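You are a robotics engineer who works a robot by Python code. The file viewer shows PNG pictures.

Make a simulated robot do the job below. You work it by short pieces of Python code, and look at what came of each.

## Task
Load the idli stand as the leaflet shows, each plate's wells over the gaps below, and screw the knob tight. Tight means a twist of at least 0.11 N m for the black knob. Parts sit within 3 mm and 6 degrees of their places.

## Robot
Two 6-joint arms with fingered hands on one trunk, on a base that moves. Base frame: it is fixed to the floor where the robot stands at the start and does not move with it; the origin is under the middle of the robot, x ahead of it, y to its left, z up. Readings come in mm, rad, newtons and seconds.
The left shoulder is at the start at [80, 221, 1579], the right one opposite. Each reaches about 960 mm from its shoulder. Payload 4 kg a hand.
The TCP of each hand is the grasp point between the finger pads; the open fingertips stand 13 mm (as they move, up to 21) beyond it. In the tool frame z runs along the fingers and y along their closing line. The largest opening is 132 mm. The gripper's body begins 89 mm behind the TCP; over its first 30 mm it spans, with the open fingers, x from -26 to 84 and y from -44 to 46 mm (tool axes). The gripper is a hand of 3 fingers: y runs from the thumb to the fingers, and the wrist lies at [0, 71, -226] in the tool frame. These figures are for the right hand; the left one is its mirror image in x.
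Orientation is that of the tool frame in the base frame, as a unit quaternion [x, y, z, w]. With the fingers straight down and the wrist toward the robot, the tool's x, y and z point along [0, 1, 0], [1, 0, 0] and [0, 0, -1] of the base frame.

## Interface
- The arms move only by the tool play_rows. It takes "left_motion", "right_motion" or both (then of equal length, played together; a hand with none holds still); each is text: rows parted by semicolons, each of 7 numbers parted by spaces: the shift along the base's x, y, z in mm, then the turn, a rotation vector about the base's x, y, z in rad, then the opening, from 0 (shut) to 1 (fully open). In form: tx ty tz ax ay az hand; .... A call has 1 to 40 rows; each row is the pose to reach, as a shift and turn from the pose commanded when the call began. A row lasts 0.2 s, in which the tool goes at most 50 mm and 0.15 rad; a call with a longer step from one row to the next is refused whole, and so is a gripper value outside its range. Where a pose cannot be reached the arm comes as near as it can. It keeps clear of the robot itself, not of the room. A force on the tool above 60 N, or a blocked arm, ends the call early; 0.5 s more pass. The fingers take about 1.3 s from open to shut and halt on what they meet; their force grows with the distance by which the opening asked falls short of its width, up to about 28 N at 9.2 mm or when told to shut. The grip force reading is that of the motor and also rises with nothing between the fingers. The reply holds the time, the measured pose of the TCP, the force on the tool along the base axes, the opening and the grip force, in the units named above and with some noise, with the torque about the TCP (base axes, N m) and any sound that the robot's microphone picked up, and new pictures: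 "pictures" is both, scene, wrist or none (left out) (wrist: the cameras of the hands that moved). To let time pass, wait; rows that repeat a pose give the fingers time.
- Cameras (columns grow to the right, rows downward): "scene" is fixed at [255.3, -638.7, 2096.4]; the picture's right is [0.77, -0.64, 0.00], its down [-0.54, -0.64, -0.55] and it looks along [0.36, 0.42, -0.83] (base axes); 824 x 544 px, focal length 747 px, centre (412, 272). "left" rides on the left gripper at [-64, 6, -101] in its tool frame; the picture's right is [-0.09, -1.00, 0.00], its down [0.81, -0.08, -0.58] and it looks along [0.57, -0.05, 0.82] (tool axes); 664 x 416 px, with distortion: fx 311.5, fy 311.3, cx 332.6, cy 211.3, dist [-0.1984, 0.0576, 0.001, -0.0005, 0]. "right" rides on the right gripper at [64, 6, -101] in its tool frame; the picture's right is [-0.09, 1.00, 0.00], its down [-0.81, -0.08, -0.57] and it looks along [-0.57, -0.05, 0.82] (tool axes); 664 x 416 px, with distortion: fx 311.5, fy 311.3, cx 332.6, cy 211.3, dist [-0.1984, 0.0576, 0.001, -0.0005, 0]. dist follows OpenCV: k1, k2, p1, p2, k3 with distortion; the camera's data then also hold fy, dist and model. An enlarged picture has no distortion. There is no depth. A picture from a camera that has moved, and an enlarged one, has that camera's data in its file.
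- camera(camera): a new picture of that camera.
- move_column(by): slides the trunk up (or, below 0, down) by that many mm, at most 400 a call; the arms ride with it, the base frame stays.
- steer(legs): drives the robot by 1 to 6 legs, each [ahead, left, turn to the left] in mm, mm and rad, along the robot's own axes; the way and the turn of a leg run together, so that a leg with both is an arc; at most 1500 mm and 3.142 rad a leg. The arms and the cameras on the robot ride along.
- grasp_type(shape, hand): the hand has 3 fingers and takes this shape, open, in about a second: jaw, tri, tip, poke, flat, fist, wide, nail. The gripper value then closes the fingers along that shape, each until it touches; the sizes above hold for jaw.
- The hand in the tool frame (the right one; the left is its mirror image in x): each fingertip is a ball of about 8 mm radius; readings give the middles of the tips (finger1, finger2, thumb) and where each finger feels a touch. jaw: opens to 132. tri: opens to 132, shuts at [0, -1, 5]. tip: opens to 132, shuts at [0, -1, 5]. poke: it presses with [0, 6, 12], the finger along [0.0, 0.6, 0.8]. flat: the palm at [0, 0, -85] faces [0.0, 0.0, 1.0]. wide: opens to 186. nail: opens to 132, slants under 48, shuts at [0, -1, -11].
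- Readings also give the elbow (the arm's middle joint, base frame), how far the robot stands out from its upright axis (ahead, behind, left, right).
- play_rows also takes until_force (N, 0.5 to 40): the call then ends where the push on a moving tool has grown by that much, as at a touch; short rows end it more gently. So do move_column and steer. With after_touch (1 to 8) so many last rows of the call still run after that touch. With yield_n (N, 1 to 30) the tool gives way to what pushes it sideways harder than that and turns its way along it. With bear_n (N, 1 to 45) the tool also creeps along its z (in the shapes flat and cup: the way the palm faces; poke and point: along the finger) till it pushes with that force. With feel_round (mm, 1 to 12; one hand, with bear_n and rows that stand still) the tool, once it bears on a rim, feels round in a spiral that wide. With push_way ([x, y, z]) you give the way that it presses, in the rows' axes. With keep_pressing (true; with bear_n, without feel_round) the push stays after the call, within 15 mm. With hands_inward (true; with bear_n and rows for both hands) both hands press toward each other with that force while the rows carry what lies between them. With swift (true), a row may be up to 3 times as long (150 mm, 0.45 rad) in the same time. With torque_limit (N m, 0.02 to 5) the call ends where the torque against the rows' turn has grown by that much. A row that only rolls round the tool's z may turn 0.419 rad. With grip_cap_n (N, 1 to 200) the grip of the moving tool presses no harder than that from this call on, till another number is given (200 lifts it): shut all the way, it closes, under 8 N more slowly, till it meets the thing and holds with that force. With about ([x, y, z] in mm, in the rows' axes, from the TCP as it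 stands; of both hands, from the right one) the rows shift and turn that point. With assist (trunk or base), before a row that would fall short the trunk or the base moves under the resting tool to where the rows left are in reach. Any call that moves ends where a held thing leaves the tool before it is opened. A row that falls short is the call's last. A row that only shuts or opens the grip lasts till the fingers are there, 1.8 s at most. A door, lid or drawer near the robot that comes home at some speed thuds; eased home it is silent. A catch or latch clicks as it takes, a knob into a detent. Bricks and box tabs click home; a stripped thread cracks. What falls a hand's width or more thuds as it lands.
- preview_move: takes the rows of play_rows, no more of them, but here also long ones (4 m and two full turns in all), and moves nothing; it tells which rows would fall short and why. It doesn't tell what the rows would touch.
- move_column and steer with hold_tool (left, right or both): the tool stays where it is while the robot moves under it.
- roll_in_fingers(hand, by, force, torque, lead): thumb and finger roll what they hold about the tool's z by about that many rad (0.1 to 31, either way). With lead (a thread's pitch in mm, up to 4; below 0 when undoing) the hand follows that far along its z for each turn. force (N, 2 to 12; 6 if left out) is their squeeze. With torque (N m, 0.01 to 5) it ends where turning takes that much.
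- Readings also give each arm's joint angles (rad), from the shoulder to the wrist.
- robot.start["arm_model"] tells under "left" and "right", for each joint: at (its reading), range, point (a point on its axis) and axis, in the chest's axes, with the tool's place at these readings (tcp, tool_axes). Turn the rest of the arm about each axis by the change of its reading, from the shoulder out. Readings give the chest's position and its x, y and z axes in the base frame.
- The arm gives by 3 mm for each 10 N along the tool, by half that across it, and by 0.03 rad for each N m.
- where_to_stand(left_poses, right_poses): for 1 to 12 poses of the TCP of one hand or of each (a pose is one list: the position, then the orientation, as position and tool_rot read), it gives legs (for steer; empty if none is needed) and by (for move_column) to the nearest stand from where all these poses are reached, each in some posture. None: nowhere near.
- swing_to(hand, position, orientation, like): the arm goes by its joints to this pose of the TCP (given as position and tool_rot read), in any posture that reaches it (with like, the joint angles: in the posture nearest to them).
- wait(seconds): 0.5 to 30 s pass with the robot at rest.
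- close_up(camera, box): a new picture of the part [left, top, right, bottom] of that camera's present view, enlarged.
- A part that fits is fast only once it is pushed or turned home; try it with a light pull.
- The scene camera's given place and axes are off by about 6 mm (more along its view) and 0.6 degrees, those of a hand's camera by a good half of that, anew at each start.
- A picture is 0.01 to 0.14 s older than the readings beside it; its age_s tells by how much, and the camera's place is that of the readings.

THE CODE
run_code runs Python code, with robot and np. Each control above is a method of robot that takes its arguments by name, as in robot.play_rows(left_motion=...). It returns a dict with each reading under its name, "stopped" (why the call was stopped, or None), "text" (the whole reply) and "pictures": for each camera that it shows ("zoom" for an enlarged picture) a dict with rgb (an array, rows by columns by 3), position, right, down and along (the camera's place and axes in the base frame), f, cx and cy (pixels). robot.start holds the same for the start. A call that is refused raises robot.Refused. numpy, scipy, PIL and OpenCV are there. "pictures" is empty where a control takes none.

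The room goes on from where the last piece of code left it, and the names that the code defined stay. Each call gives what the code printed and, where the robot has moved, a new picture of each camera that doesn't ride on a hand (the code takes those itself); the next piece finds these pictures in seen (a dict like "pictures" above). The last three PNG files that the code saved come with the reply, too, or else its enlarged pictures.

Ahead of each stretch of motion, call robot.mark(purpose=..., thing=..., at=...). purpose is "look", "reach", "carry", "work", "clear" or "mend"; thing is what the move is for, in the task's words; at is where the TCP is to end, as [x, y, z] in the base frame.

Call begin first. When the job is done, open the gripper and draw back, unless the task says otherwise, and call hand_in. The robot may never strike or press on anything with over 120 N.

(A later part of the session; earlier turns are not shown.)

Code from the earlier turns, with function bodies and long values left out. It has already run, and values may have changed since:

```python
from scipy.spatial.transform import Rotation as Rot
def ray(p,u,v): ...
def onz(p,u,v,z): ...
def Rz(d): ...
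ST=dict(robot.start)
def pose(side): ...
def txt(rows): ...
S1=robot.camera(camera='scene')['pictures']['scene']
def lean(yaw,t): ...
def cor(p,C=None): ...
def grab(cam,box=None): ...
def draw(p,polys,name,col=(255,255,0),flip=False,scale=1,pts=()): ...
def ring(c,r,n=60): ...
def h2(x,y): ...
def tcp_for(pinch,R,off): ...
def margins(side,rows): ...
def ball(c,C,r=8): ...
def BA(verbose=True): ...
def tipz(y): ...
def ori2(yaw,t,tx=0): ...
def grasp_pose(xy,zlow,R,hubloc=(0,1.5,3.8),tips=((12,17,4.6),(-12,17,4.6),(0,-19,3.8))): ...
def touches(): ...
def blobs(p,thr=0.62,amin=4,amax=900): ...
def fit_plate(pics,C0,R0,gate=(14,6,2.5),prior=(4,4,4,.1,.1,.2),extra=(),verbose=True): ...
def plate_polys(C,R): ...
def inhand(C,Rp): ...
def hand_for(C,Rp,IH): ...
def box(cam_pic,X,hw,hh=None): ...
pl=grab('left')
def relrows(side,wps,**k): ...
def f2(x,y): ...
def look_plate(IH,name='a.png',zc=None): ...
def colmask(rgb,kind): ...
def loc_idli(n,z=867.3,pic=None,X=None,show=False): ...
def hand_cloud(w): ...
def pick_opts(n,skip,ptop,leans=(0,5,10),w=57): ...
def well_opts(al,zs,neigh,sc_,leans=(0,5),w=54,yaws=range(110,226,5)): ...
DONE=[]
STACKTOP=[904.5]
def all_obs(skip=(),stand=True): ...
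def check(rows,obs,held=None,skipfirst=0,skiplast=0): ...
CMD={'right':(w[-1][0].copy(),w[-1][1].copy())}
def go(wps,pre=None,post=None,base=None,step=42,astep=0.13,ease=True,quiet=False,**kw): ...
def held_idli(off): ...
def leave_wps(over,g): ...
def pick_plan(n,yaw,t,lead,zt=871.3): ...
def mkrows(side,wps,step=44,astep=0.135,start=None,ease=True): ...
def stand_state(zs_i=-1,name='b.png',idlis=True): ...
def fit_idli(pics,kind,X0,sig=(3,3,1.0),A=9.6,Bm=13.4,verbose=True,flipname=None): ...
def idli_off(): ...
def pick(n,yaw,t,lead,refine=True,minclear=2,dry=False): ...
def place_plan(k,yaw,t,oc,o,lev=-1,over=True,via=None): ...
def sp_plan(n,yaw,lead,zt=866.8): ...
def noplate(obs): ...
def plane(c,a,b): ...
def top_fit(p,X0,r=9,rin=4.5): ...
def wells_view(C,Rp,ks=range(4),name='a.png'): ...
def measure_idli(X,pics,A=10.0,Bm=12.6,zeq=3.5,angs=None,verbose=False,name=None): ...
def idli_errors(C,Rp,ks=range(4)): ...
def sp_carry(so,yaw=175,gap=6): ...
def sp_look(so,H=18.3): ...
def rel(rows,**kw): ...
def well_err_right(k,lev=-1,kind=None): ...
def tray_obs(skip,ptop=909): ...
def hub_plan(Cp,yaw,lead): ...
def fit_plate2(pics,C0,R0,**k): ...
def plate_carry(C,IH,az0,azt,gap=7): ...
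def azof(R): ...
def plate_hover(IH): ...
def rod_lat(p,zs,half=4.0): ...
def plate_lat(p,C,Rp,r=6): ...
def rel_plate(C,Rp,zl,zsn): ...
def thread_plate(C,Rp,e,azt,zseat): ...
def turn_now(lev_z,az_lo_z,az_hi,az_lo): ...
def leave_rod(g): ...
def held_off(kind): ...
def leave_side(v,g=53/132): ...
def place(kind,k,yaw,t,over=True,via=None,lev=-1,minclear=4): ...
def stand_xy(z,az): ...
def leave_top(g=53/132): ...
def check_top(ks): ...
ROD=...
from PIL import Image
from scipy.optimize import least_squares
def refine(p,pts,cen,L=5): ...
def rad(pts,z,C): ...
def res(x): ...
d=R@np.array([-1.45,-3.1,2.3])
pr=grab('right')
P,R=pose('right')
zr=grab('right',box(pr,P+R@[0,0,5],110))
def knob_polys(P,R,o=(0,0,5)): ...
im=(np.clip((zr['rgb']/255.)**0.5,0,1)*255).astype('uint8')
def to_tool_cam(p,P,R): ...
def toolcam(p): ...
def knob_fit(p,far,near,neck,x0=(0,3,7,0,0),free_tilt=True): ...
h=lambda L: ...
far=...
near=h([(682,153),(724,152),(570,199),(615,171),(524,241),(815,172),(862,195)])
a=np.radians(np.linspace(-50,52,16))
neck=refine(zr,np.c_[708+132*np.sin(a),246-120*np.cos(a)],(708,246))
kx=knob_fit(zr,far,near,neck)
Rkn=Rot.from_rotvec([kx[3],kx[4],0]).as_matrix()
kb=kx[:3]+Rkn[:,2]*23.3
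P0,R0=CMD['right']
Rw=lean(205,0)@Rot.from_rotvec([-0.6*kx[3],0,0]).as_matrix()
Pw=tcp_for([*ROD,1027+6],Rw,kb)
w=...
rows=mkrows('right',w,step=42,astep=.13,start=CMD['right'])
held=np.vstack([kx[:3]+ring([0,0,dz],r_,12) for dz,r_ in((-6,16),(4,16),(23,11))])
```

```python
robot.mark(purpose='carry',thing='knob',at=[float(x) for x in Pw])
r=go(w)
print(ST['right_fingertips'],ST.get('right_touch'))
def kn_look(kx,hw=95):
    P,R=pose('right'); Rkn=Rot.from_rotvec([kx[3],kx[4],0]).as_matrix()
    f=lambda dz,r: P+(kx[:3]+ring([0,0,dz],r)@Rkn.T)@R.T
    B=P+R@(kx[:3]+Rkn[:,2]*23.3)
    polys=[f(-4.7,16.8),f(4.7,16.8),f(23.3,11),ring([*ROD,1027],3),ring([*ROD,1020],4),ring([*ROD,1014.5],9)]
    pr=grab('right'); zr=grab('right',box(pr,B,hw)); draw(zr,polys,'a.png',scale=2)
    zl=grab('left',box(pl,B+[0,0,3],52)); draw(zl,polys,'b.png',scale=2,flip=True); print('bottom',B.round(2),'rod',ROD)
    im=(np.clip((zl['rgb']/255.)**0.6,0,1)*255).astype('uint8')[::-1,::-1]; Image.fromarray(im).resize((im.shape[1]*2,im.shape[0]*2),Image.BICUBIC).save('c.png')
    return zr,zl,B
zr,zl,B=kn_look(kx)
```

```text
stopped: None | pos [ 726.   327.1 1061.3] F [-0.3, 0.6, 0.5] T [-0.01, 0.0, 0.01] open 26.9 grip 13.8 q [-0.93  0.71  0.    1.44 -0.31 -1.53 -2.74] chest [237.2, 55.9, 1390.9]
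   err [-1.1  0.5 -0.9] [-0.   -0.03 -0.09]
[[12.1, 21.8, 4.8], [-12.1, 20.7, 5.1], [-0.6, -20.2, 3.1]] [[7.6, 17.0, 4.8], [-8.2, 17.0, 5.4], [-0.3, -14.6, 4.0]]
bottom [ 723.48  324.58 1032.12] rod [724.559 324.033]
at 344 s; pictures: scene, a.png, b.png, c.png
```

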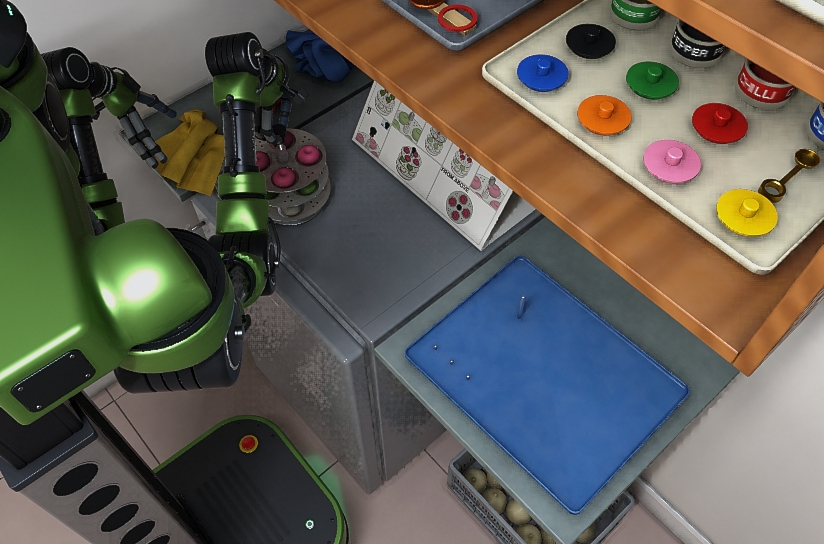

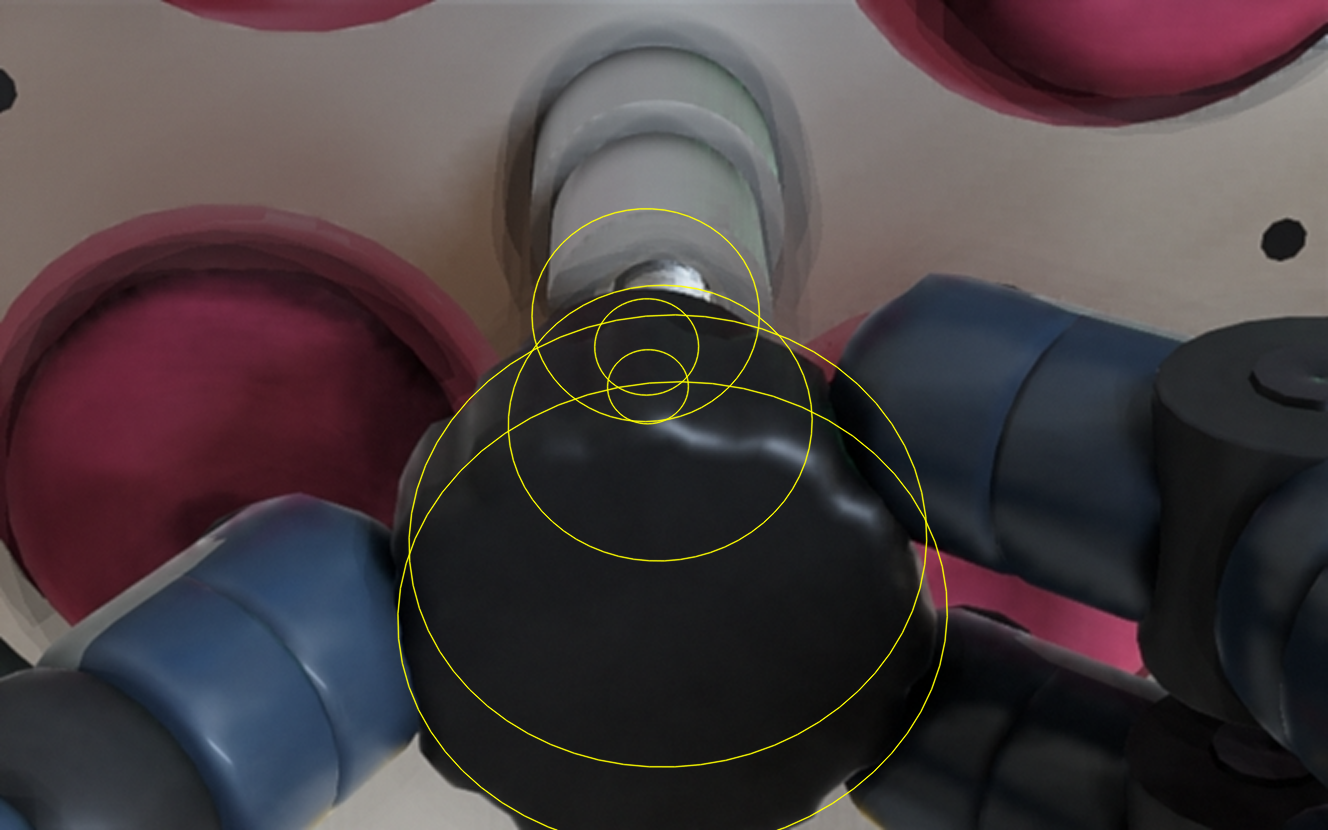

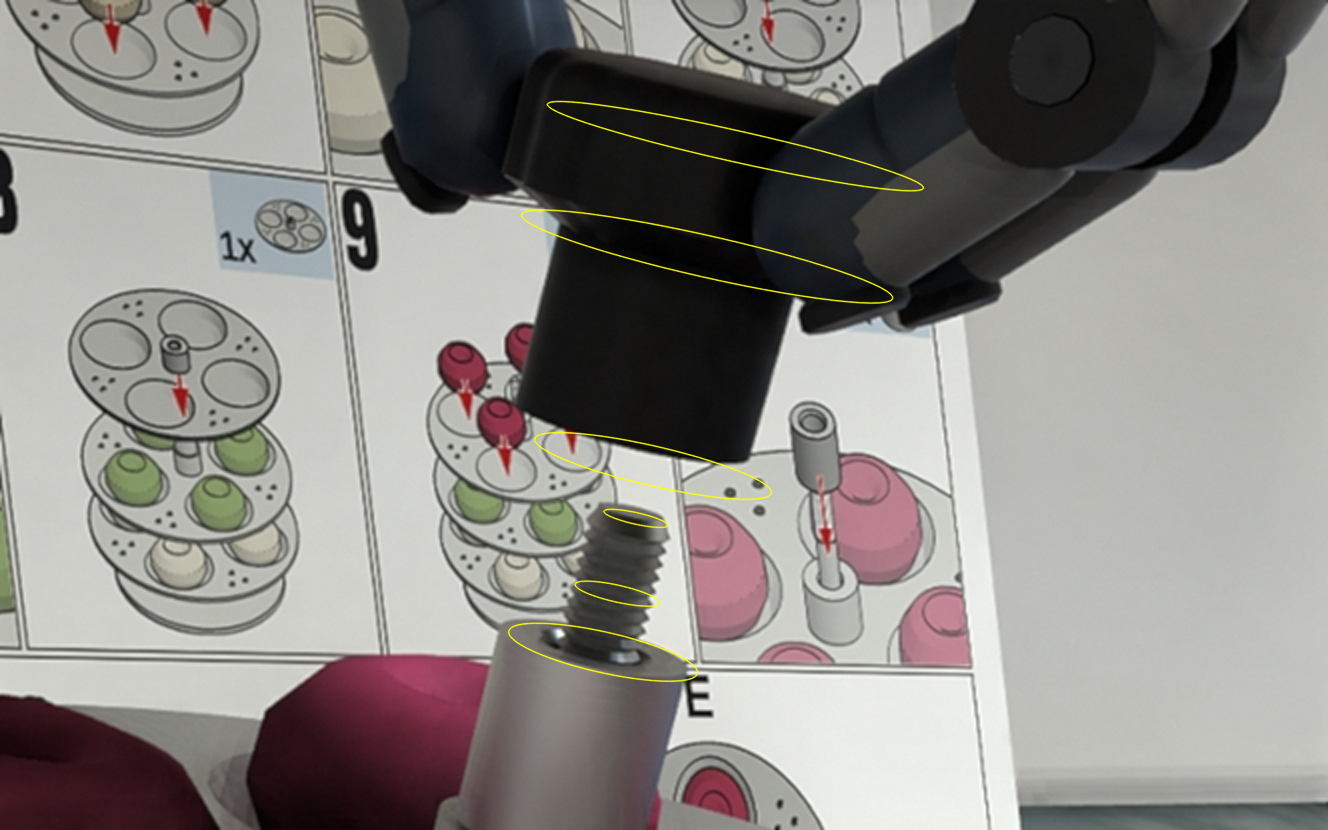

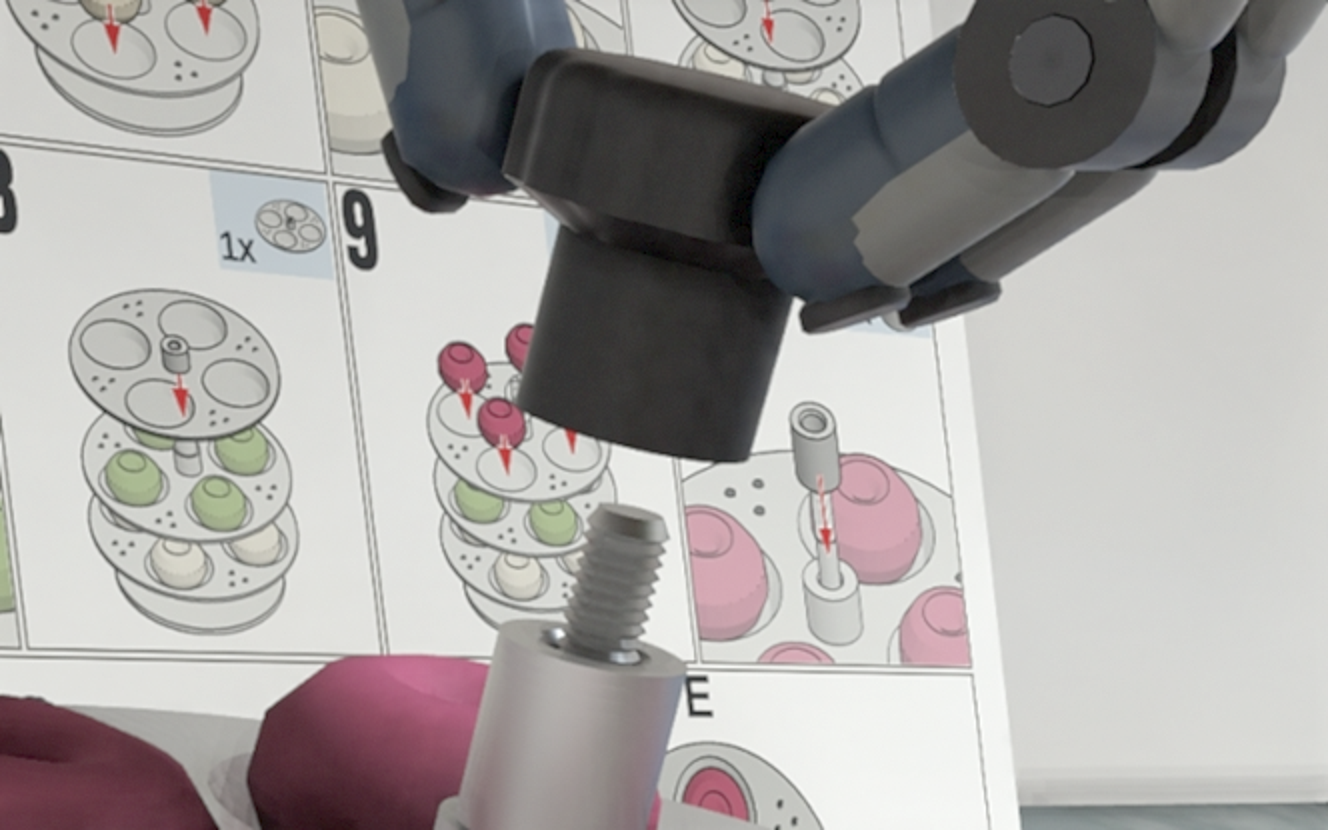

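```python
zs=grab('scene',box(S1,[*ROD,1030],24,24))
im=(np.clip((zs['rgb']/255.)**0.6,0,1)*255).astype('uint8'); print(im.shape); Image.fromarray(im).resize((im.shape[1]*2,im.shape[0]*2),Image.BICUBIC).save('a.png')
pr=grab('right'); zr2=grab('right',box(pr,[*ROD,1018],58))
im=(np.clip((zr2['rgb']/255.)**0.6,0,1)*255).astype('uint8'); Image.fromarray(im).resize((im.shape[1]*2,im.shape[0]*2),Image.BICUBIC).save('b.png')
zr3=grab('right',box(pr,pose('right')[0]+pose('right')[1]@[1,3,10],115))
im=(np.clip((zr3['rgb']/255.)**0.5,0,1)*255).astype('uint8'); Image.fromarray(im).resize((im.shape[1]*2,im.shape[0]*2),Image.BICUBIC).save('c.png')
```

```text
(544, 824, 3)
at 344 s; pictures: a.png, b.png, c.png
```

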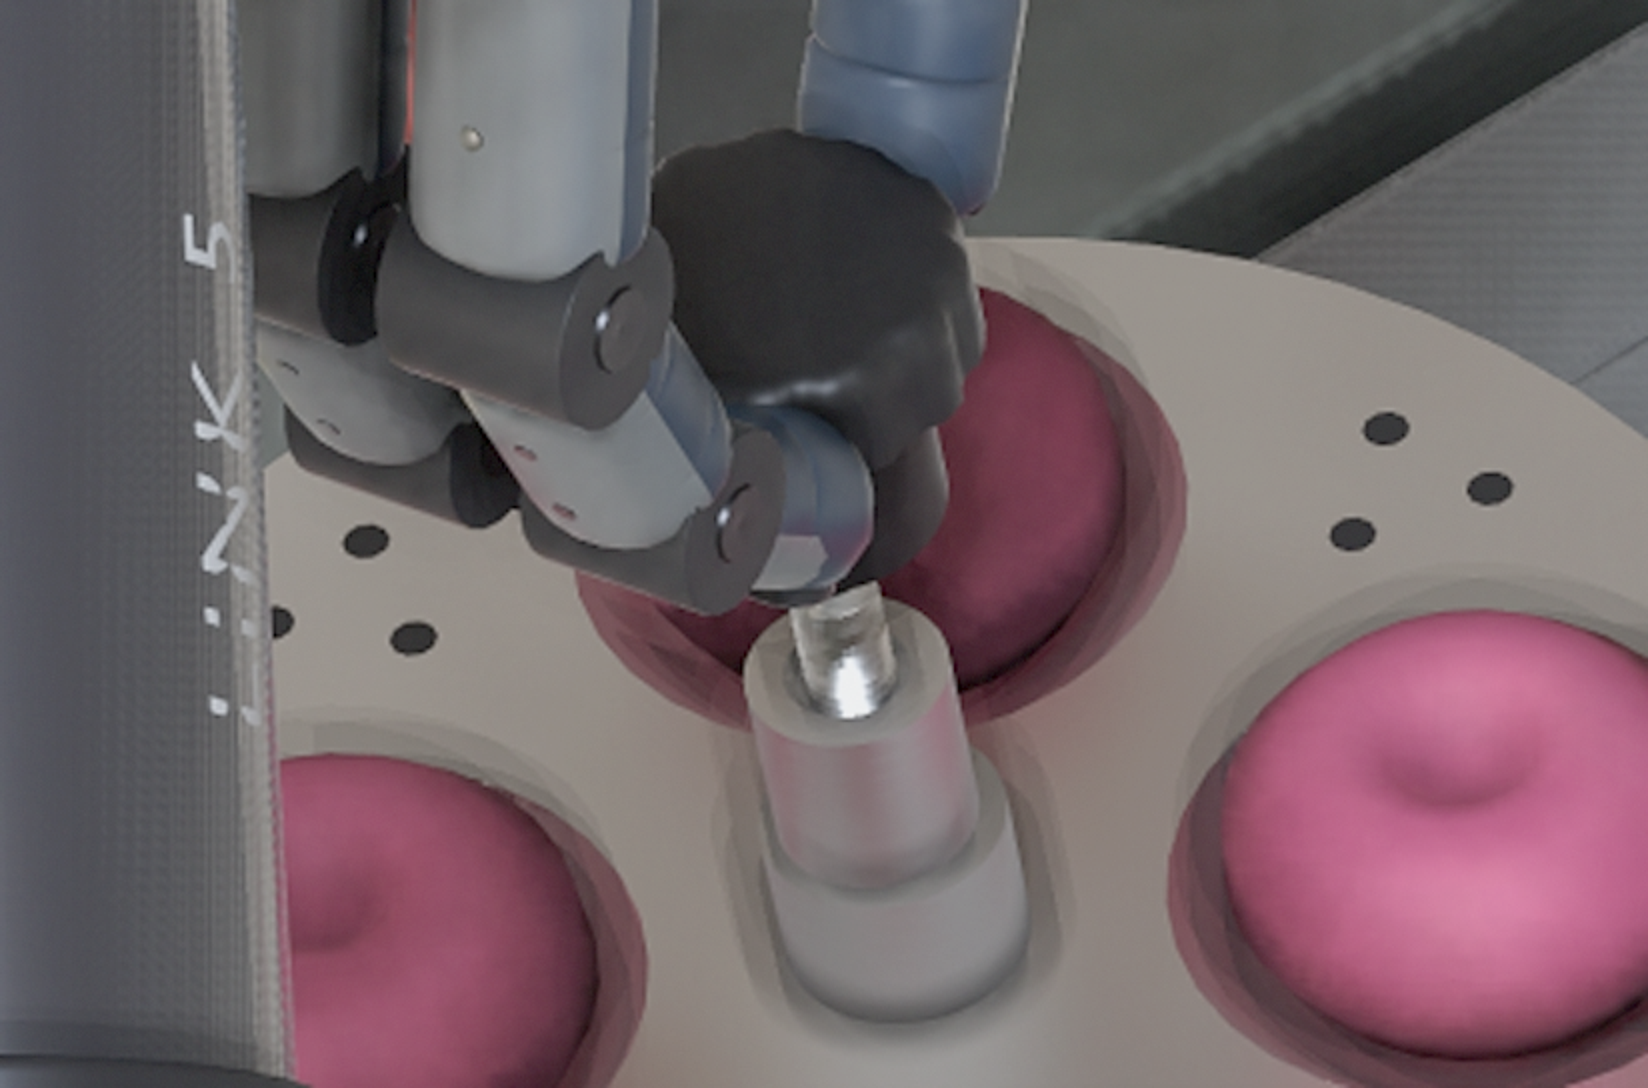

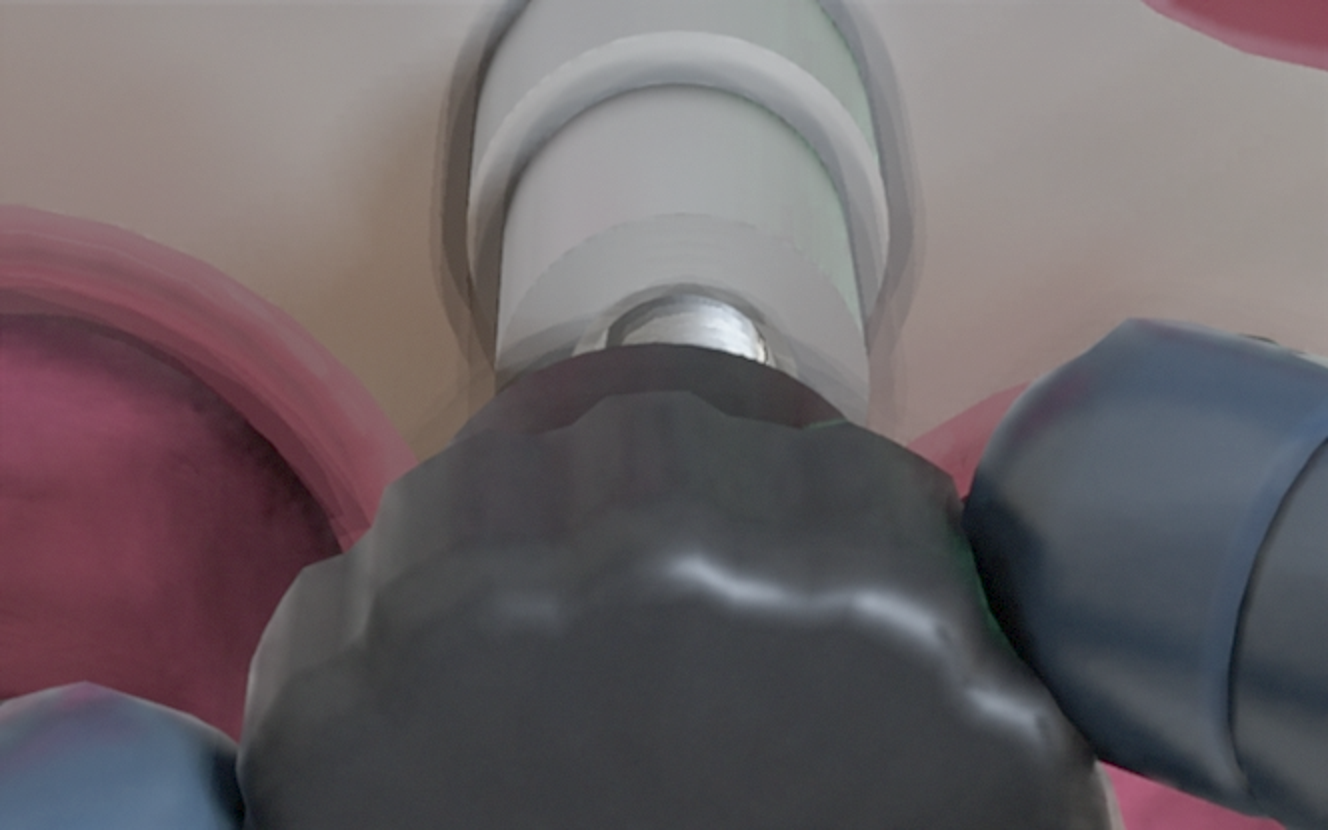

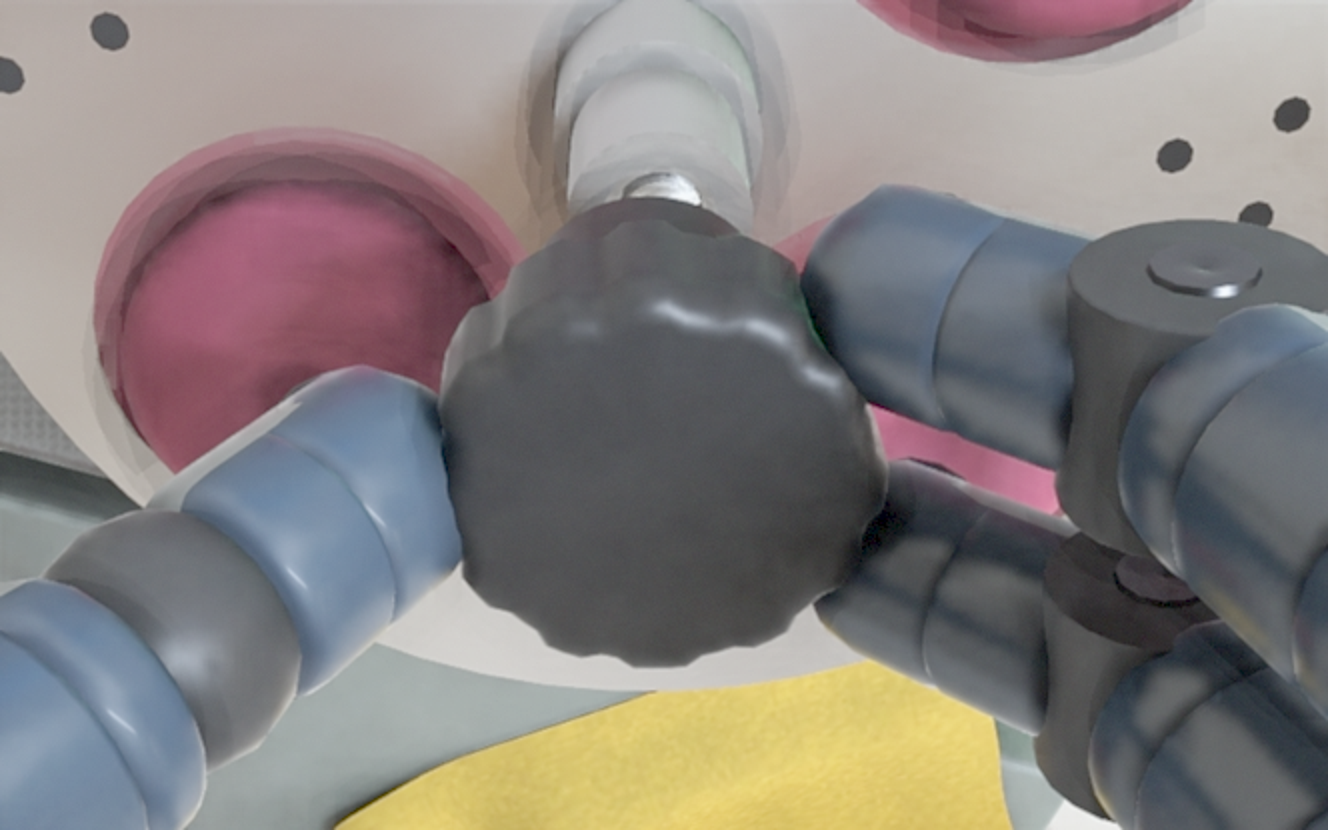

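```python
def unflip(p,U,V):
    H,W=p['rgb'].shape[:2]; return ((2*W-1-U+.5)/2-.5,(2*H-1-V+.5)/2-.5)
cl=cor(zl); cr=cor(zr2); cs=cor(zs)
def onplane_lat(c,uv):   # point on the vertical plane through ROD that faces the camera
    o,d=ray(c,*uv); n=np.r_[ROD-o[:2],0]; n/=np.linalg.norm(n); X=o+d*((np.r_[ROD,0]-o)@n)/(d@n); lat=np.array([n[1],-n[0]]); return (X[:2]-ROD)@lat,X[2],lat
for nm,UV in(('knob bottom',(633.5,433)),('knob neck top',(676.5,263)),('rod top',(632,514)),('rod low',(604,640)),('spacer top',(592,648))):
    l,z,lat=onplane_lat(cl,unflip(zl,*UV)); print(nm,round(l,2),round(z,2),lat.round(2))
def fitc(c,pts,z,r):
    X=np.array([onz(c,u,v,z)[:2] for u,v in pts]); s=least_squares(lambda C:np.linalg.norm(X-C,axis=1)-r,ROD); return s.x,np.abs(s.fun).max().round(2)
nk=h([(456,438),(495,395),(545,366),(600,349),(655,343),(720,351),(780,372),(820,397),(845,420)])
sp=h([(510,330),(560,262),(620,225),(685,212),(750,228),(810,270),(855,335)])
spb=h([(503,225),(540,150),(600,103),(680,84),(750,101),(805,143),(845,210)])
for dz in(0,):
    print('right: neck',fitc(cr,nk,1034.6,11),'spacer top',fitc(cr,sp,1014.7,9),'spacer foot',fitc(cr,spb,996.7,9))
nks=h([(948,490),(944,520),(925,550),(900,568),(875,580)])
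sps=h([(745,680),(770,725),(810,744),(850,746),(900,731),(940,700),(953,660),(935,620),(890,598),(770,627)])
print('scene: neck',fitc(cs,nks,1034.6,11),'spacer top',fitc(cs,sps,1014.7,9))
for UV in((791,607),(881,595),(806,690),(895,680)): print(onplane_lat(cs,h([UV])[0]))
for UV in((948,495),(745,685),(953,660)): print(onplane_lat(cs,h([UV])[0]))
far=refine(zr3,[(463,575),(487,603),(548,644),(582,656),(638,666),(683,666),(752,647),(782,632),(835,583),(857,557),(884,505),(886,470)],(662,470),2)
near=h([(622,223),(665,221),(513,268),(558,241),(470,312),(752,235),(795,265)])
neck=h([(548,243),(575,218),(615,202),(650,197),(690,203),(720,217),(738,232)])
kx=knob_fit(zr3,far,near,neck)
```

```text
knob bottom -2.01 1034.31 [-0.69 -0.72]
knob neck top -1.87 1049.4 [-0.69 -0.72]
rod top -0.39 1027.27 [-0.69 -0.72]
rod low -0.12 1015.54 [-0.69 -0.72]
spacer top -1.03 1014.58 [-0.69 -0.72]
right: neck (array([724.812, 324.284]), np.float64(0.16)) spacer top (array([723.449, 323.94 ]), np.float64(0.25)) spacer foot (array([723.409, 323.822]), np.float64(0.11))
scene: neck (array([725.471, 324.051]), np.float64(0.16)) spacer top (array([724.374, 323.669]), np.float64(0.15))
(np.float64(-3.7505828733935638), np.float64(1023.1678418198783), array([ 0.898, -0.439]))
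(np.float64(4.069565149290295), np.float64(1022.5629782684239), array([ 0.898, -0.439]))
(np.float64(-4.034839492136357), np.float64(1012.8787018375219), array([ 0.898, -0.439]))
(np.float64(3.708361687599613), np.float64(1012.0410415862259), array([ 0.898, -0.439]))
(np.float64(11.512081944032177), np.float64(1032.9264772439064), array([ 0.898, -0.439]))
(np.float64(-9.105317215502613), np.float64(1014.8777742651441), array([ 0.898, -0.439]))
(np.float64(9.006241879280003), np.float64(1013.122155425194), array([ 0.898, -0.439]))
centre [1.72 2.51 4.67] tilt deg [ 1.48 -0.71] rms 0.097
at 344 s; pictures: none, as the robot has not moved
```

```python
d=np.array([-1.35,-1.15,-5.0])
robot.mark(purpose='carry',thing='knob',at=[float(x) for x in CMD['right'][0]+d])
r=rel([np.r_[d*[.7,.7,.5],0,0,0,0],np.r_[d,0,0,0,0]])
def kn_views(zc=1032):
    zl=grab('left',box(pl,[*ROD,zc],52))
    im=(np.clip((zl['rgb']/255.)**0.6,0,1)*255).astype('uint8')[::-1,::-1]; Image.fromarray(im).resize((im.shape[1]*2,im.shape[0]*2),Image.BICUBIC).save('a.png')
    zs=grab('scene',box(S1,[*ROD,1030],24,24))
    im=(np.clip((zs['rgb']/255.)**0.6,0,1)*255).astype('uint8'); Image.fromarray(im).resize((im.shape[1]*2,im.shape[0]*2),Image.BICUBIC).save('b.png')
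    return zl,zs
zl,zs=kn_views()
```

```text
stopped: None | pos [ 726.3  326.  1057. ] F [0.2, 0.3, 0.0] T [0.0, 0.0, 0.01] open 27.5 grip 13.9 q [-0.93  0.7   0.    1.45 -0.31 -1.52 -2.73] chest [237.1, 55.9, 1390.9]
at 345 s; pictures: scene, a.png, b.png
```

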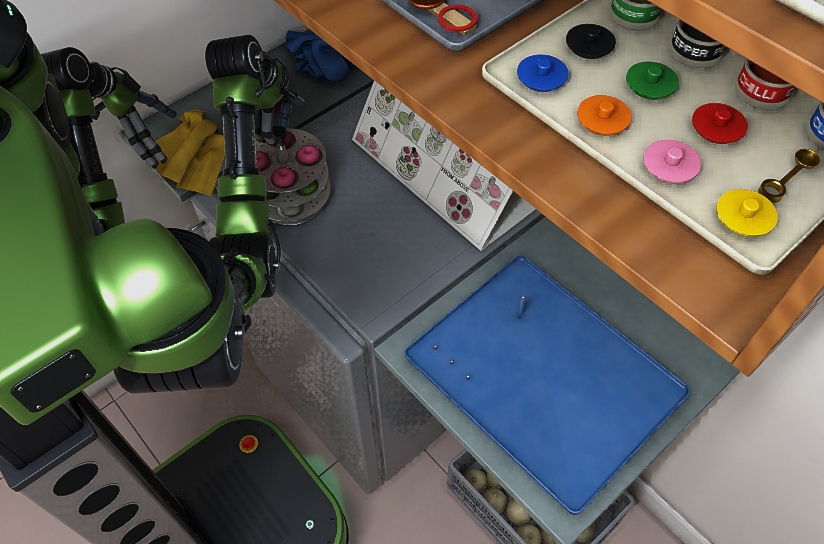

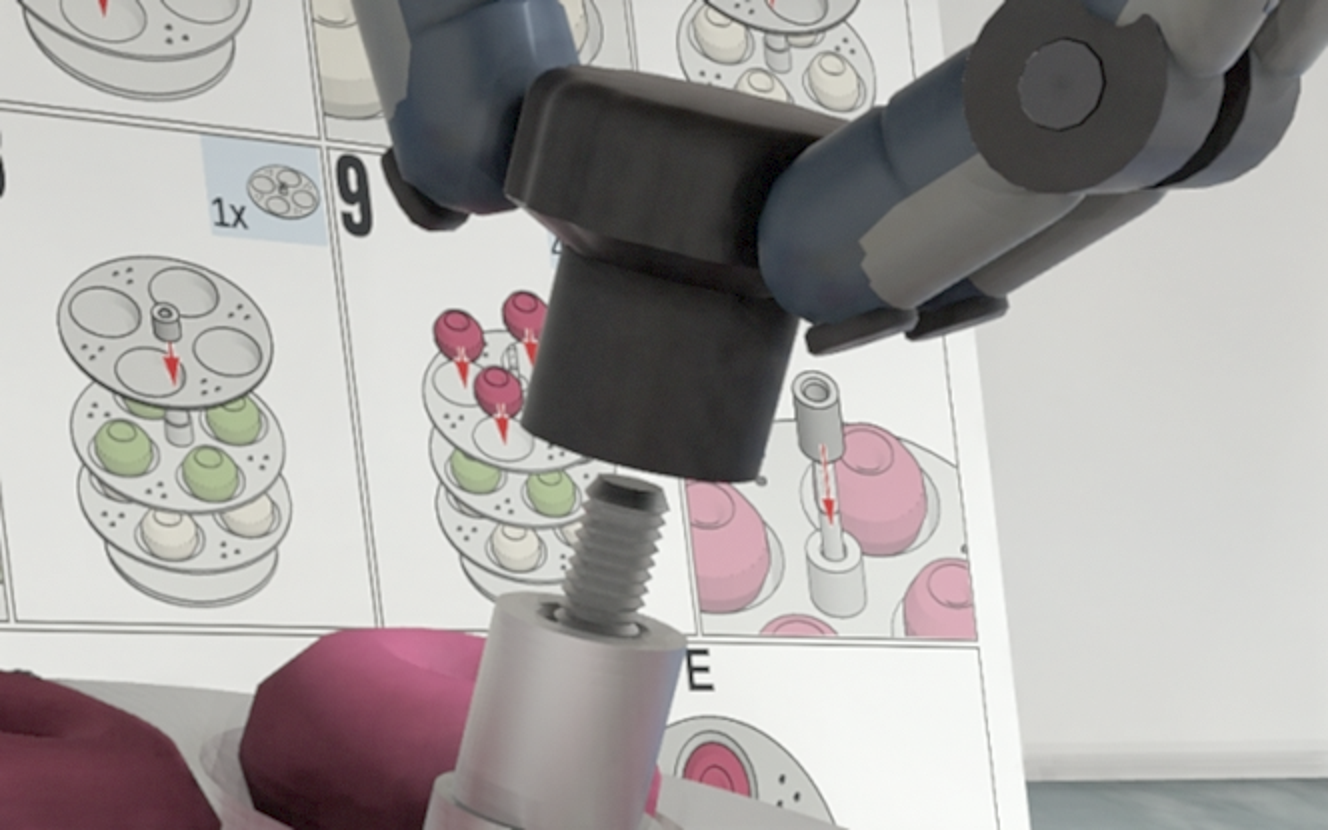

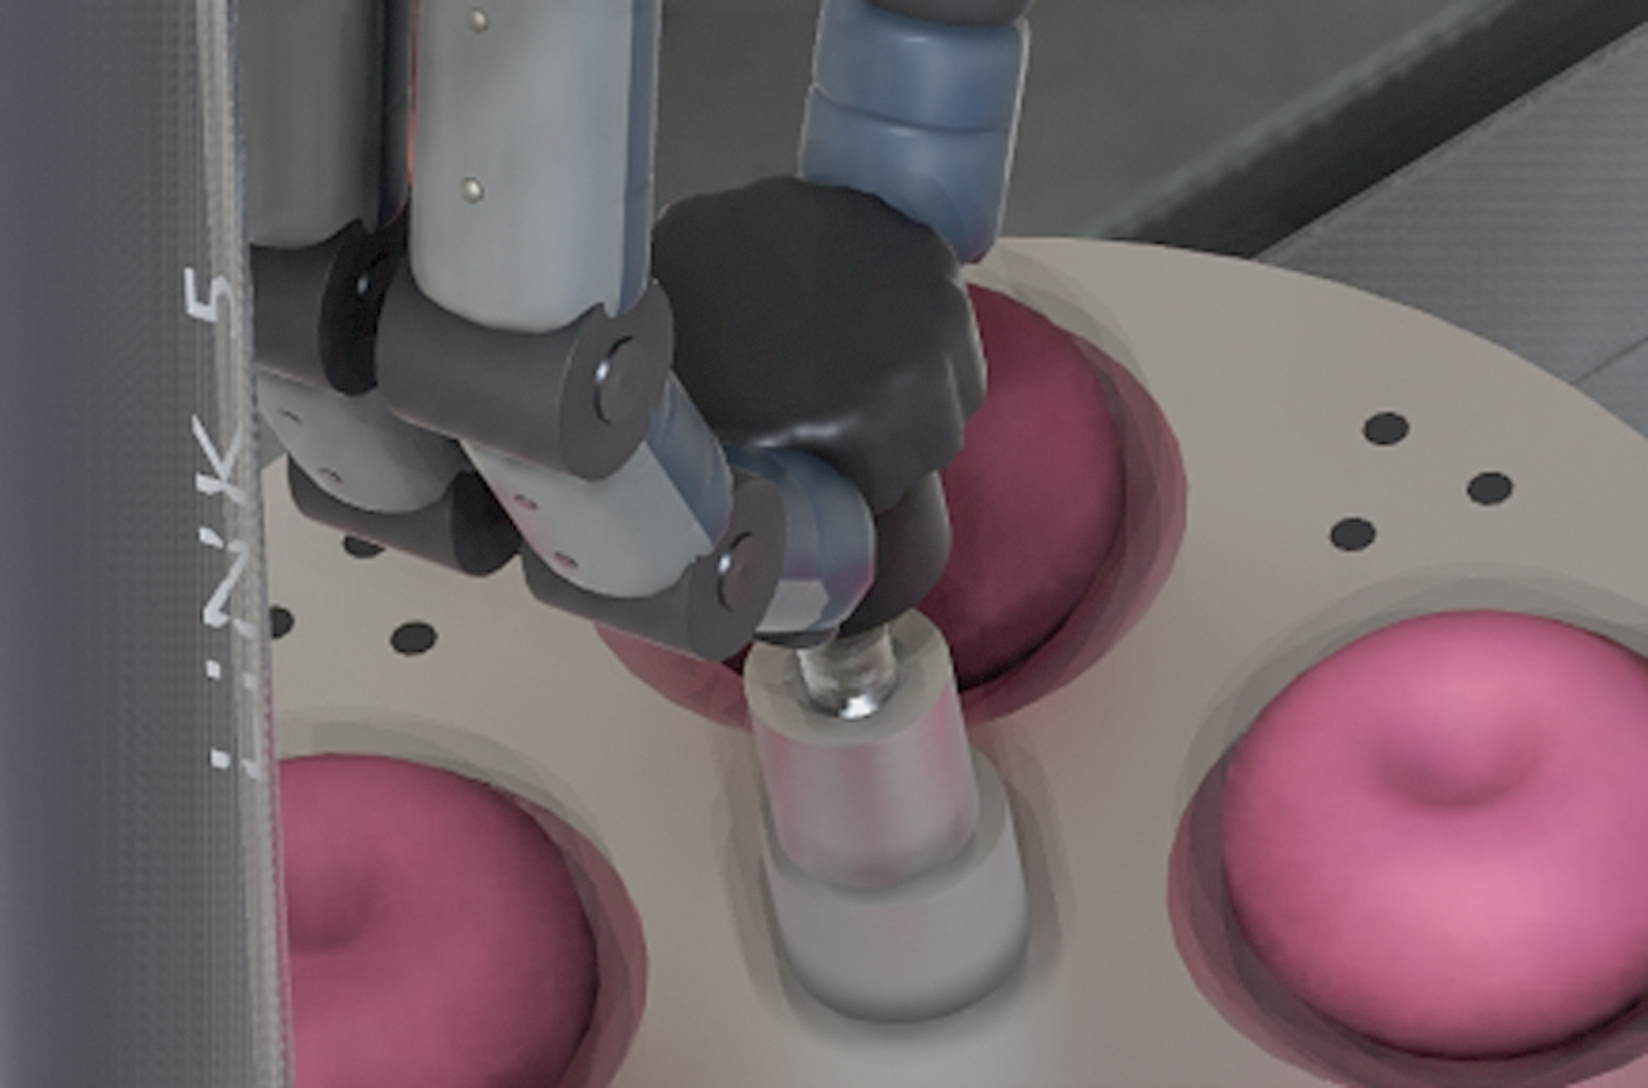

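```python
robot.mark(purpose='carry',thing='knob',at=[float(x) for x in CMD['right'][0]+[0,0,-6]])
r=rel([np.r_[0,0,-1.2*k,0,0,0,0] for k in range(1,10)],until_force=2.5)
print(r['text'][-900:])
zl,zs=kn_views()
```

```text
stopped: None | pos [ 726.1  325.3 1046.7] F [-0.7, -0.4, 0.9] T [0.0, 0.04, -0.02] open 27.2 grip 14.2 q [-0.93  0.69  0.    1.44 -0.31 -1.5  -2.73] chest [237.3, 55.9, 1390.9]
0.5, -74.7, 4.8]]
left_joint angles: [1.101, -0.056, 0.0, 2.435, 0.517, -1.791, -2.847]
left_elbow: [323.7, 289.1, 1013.3]
right_position: [726.1, 325.3, 1046.7]
right_tool_rot: [0.843, -0.538, -0.003, 0.004]
right_wrist_force: [-0.7, -0.4, 0.9]
right_torque: [0.0, 0.04, -0.02]
right_opening: 27.2
right_grip_force: 14.2
right_shape: tip
right_fingertips: [[11.6, 20.9, 4.0], [-12.1, 20.7, 5.1], [-0.6, -20.2, 3.1]]
right_touch: [[8.0, 17.0, 5.3], [-7.9, 15.3, 4.3], [-0.2, -14.0, 3.6]]
right_joint angles: [-0.93, 0.689, 0.0, 1.44, -0.309, -1.504, -2.726]
right_elbow: [478.7, 44.7, 1126.1]
right joints allow a turn about the tool's z of: [1.222, -0.175]
trunk travel left (down, up): [-643.0, 197.0]
robot x, y, heading: [236.2, 52.0, 0.0]
stands out: [553.0, 290.0, 543.0, 320.0]
chest position: [237.3, 55.9, 1390.9]
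chest axes: [[1.0, 0.0, -0.0018], [0.0, 1.0, -0.0018], [0.0018, 0.0018, 1.0]]
at 347 s; pictures: scene, a.png, b.png
```

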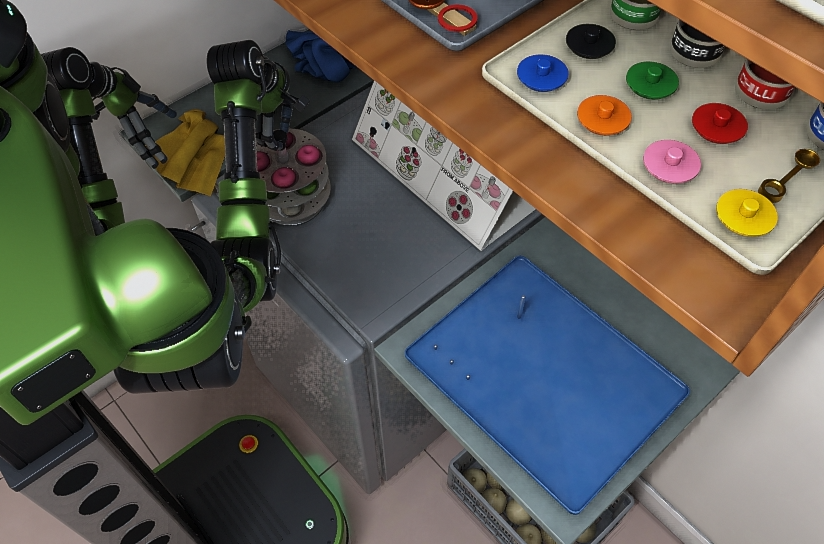

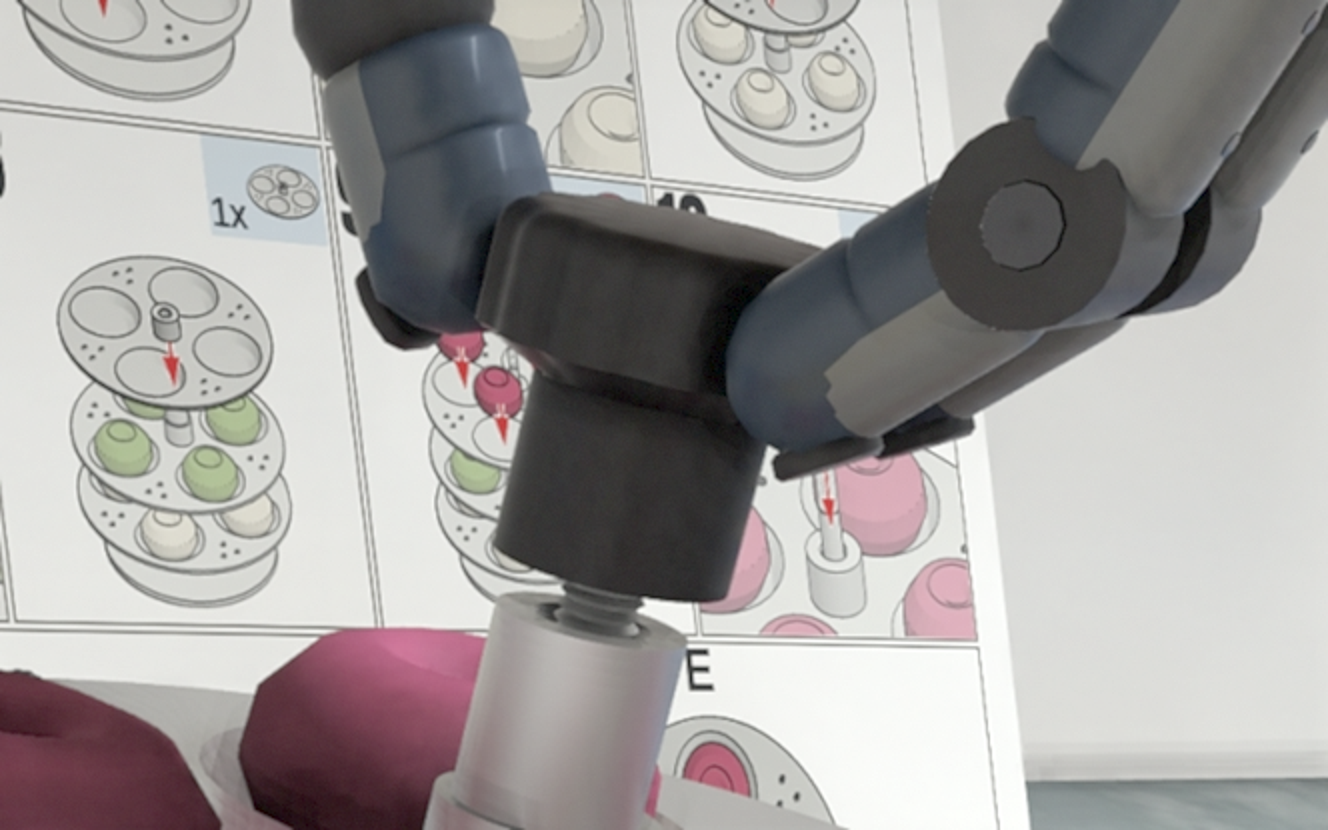

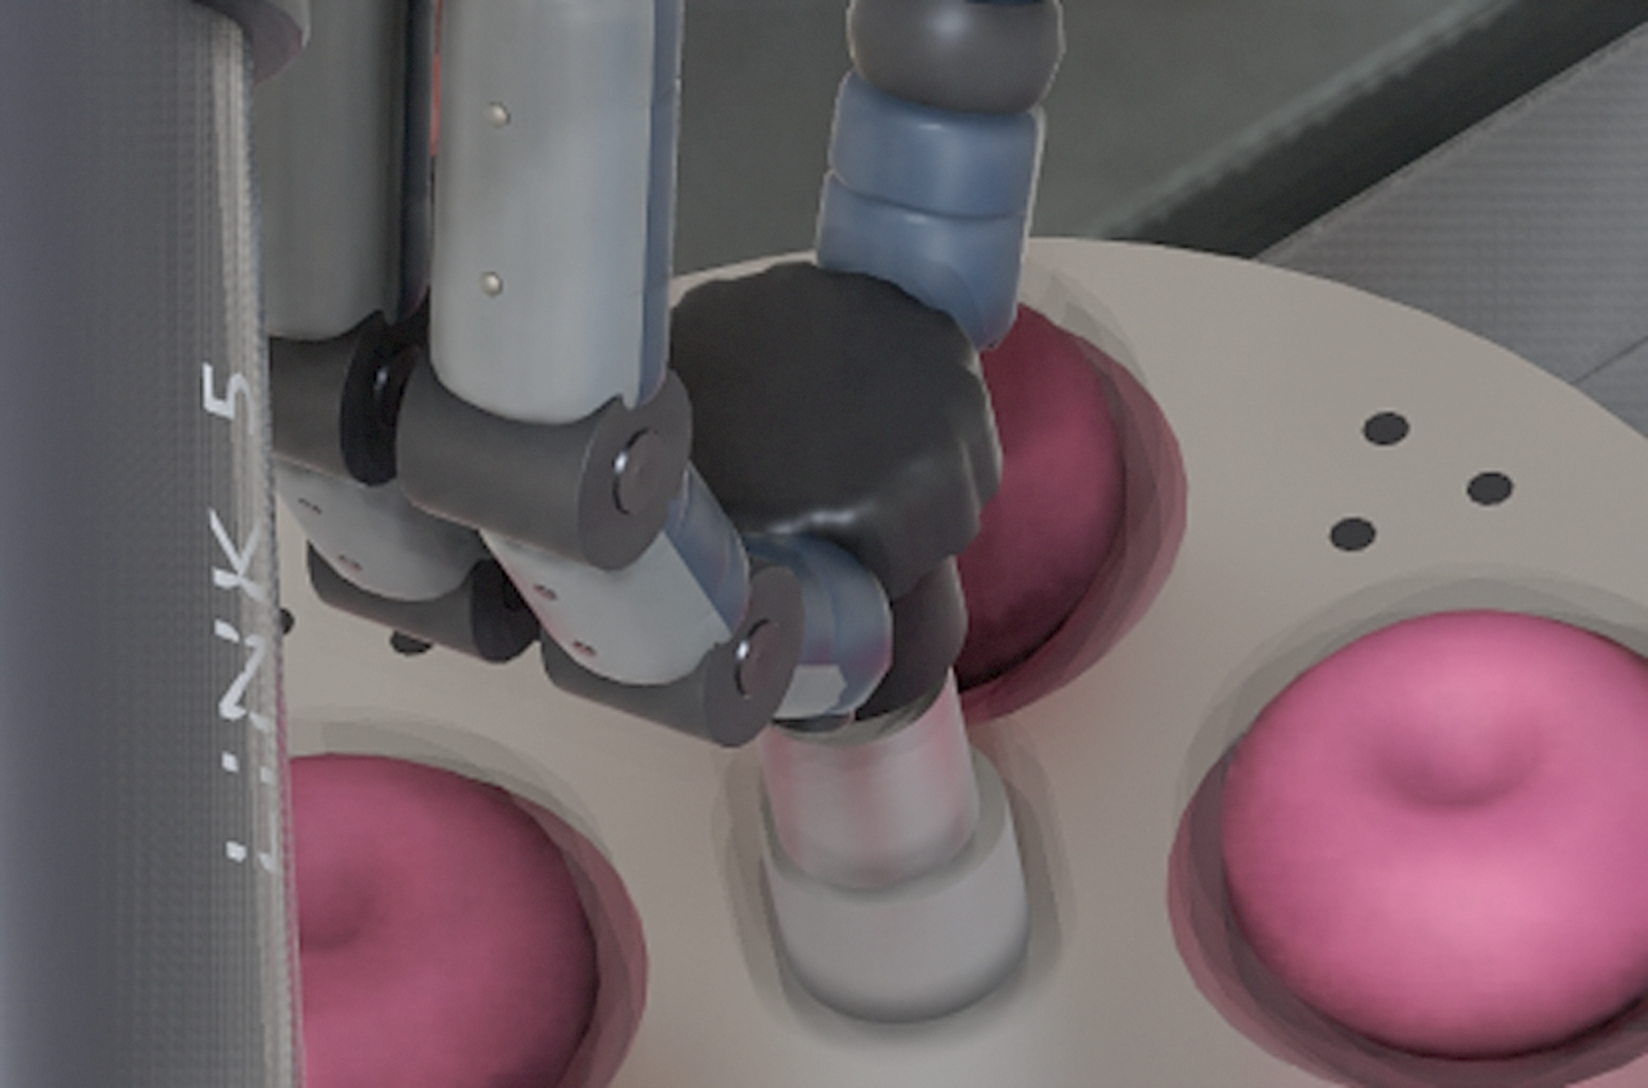

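```python
r=rel([np.r_[0,0,-0.6*k,0,0,0,0] for k in range(1,9)],until_force=2.5)
print(r['text'][:300]); print(ST['right_fingertips'])
zl,zs=kn_views()
```

```text
stopped: stopped in row 4 (right hand): the force on the tool changed by as much as was asked; the commanded pose now lies on the row's line, as far along as the tool got | pos [ 725.9  325.1 1046.8] F [0.1, 2.1, 0.3] T [0.0, -0.04, 0.01] open 27.6 grip 14.3 q [-0.93  0.69  0.    1.44 -0.31 -1.5  -2.73] chest [237.2, 56.1, 1390.9]
time_s: 348.5
left_position: [560.6, 490.0, 1029.6]
left_tool_rot: [0.917, -0.299, 0.221, 0.147]
left_wrist_force: [-0.1, 0.0, -0.3]
left_torque: [-0.01, -0.01, -0.02]
left_opening: 132.1
left_grip_force: 0.0
left_shape: jaw
left_fingertips: [[-12.2, 73.7, 5.2], [11.9, 74.2, 4.4], [-0.5, -74.7, 4.8]
[[11.6, 20.9, 4.0], [-11.4, 19.8, 5.1], [-0.6, -20.2, 3.1]]
at 348 s; pictures: scene, a.png, b.png
```

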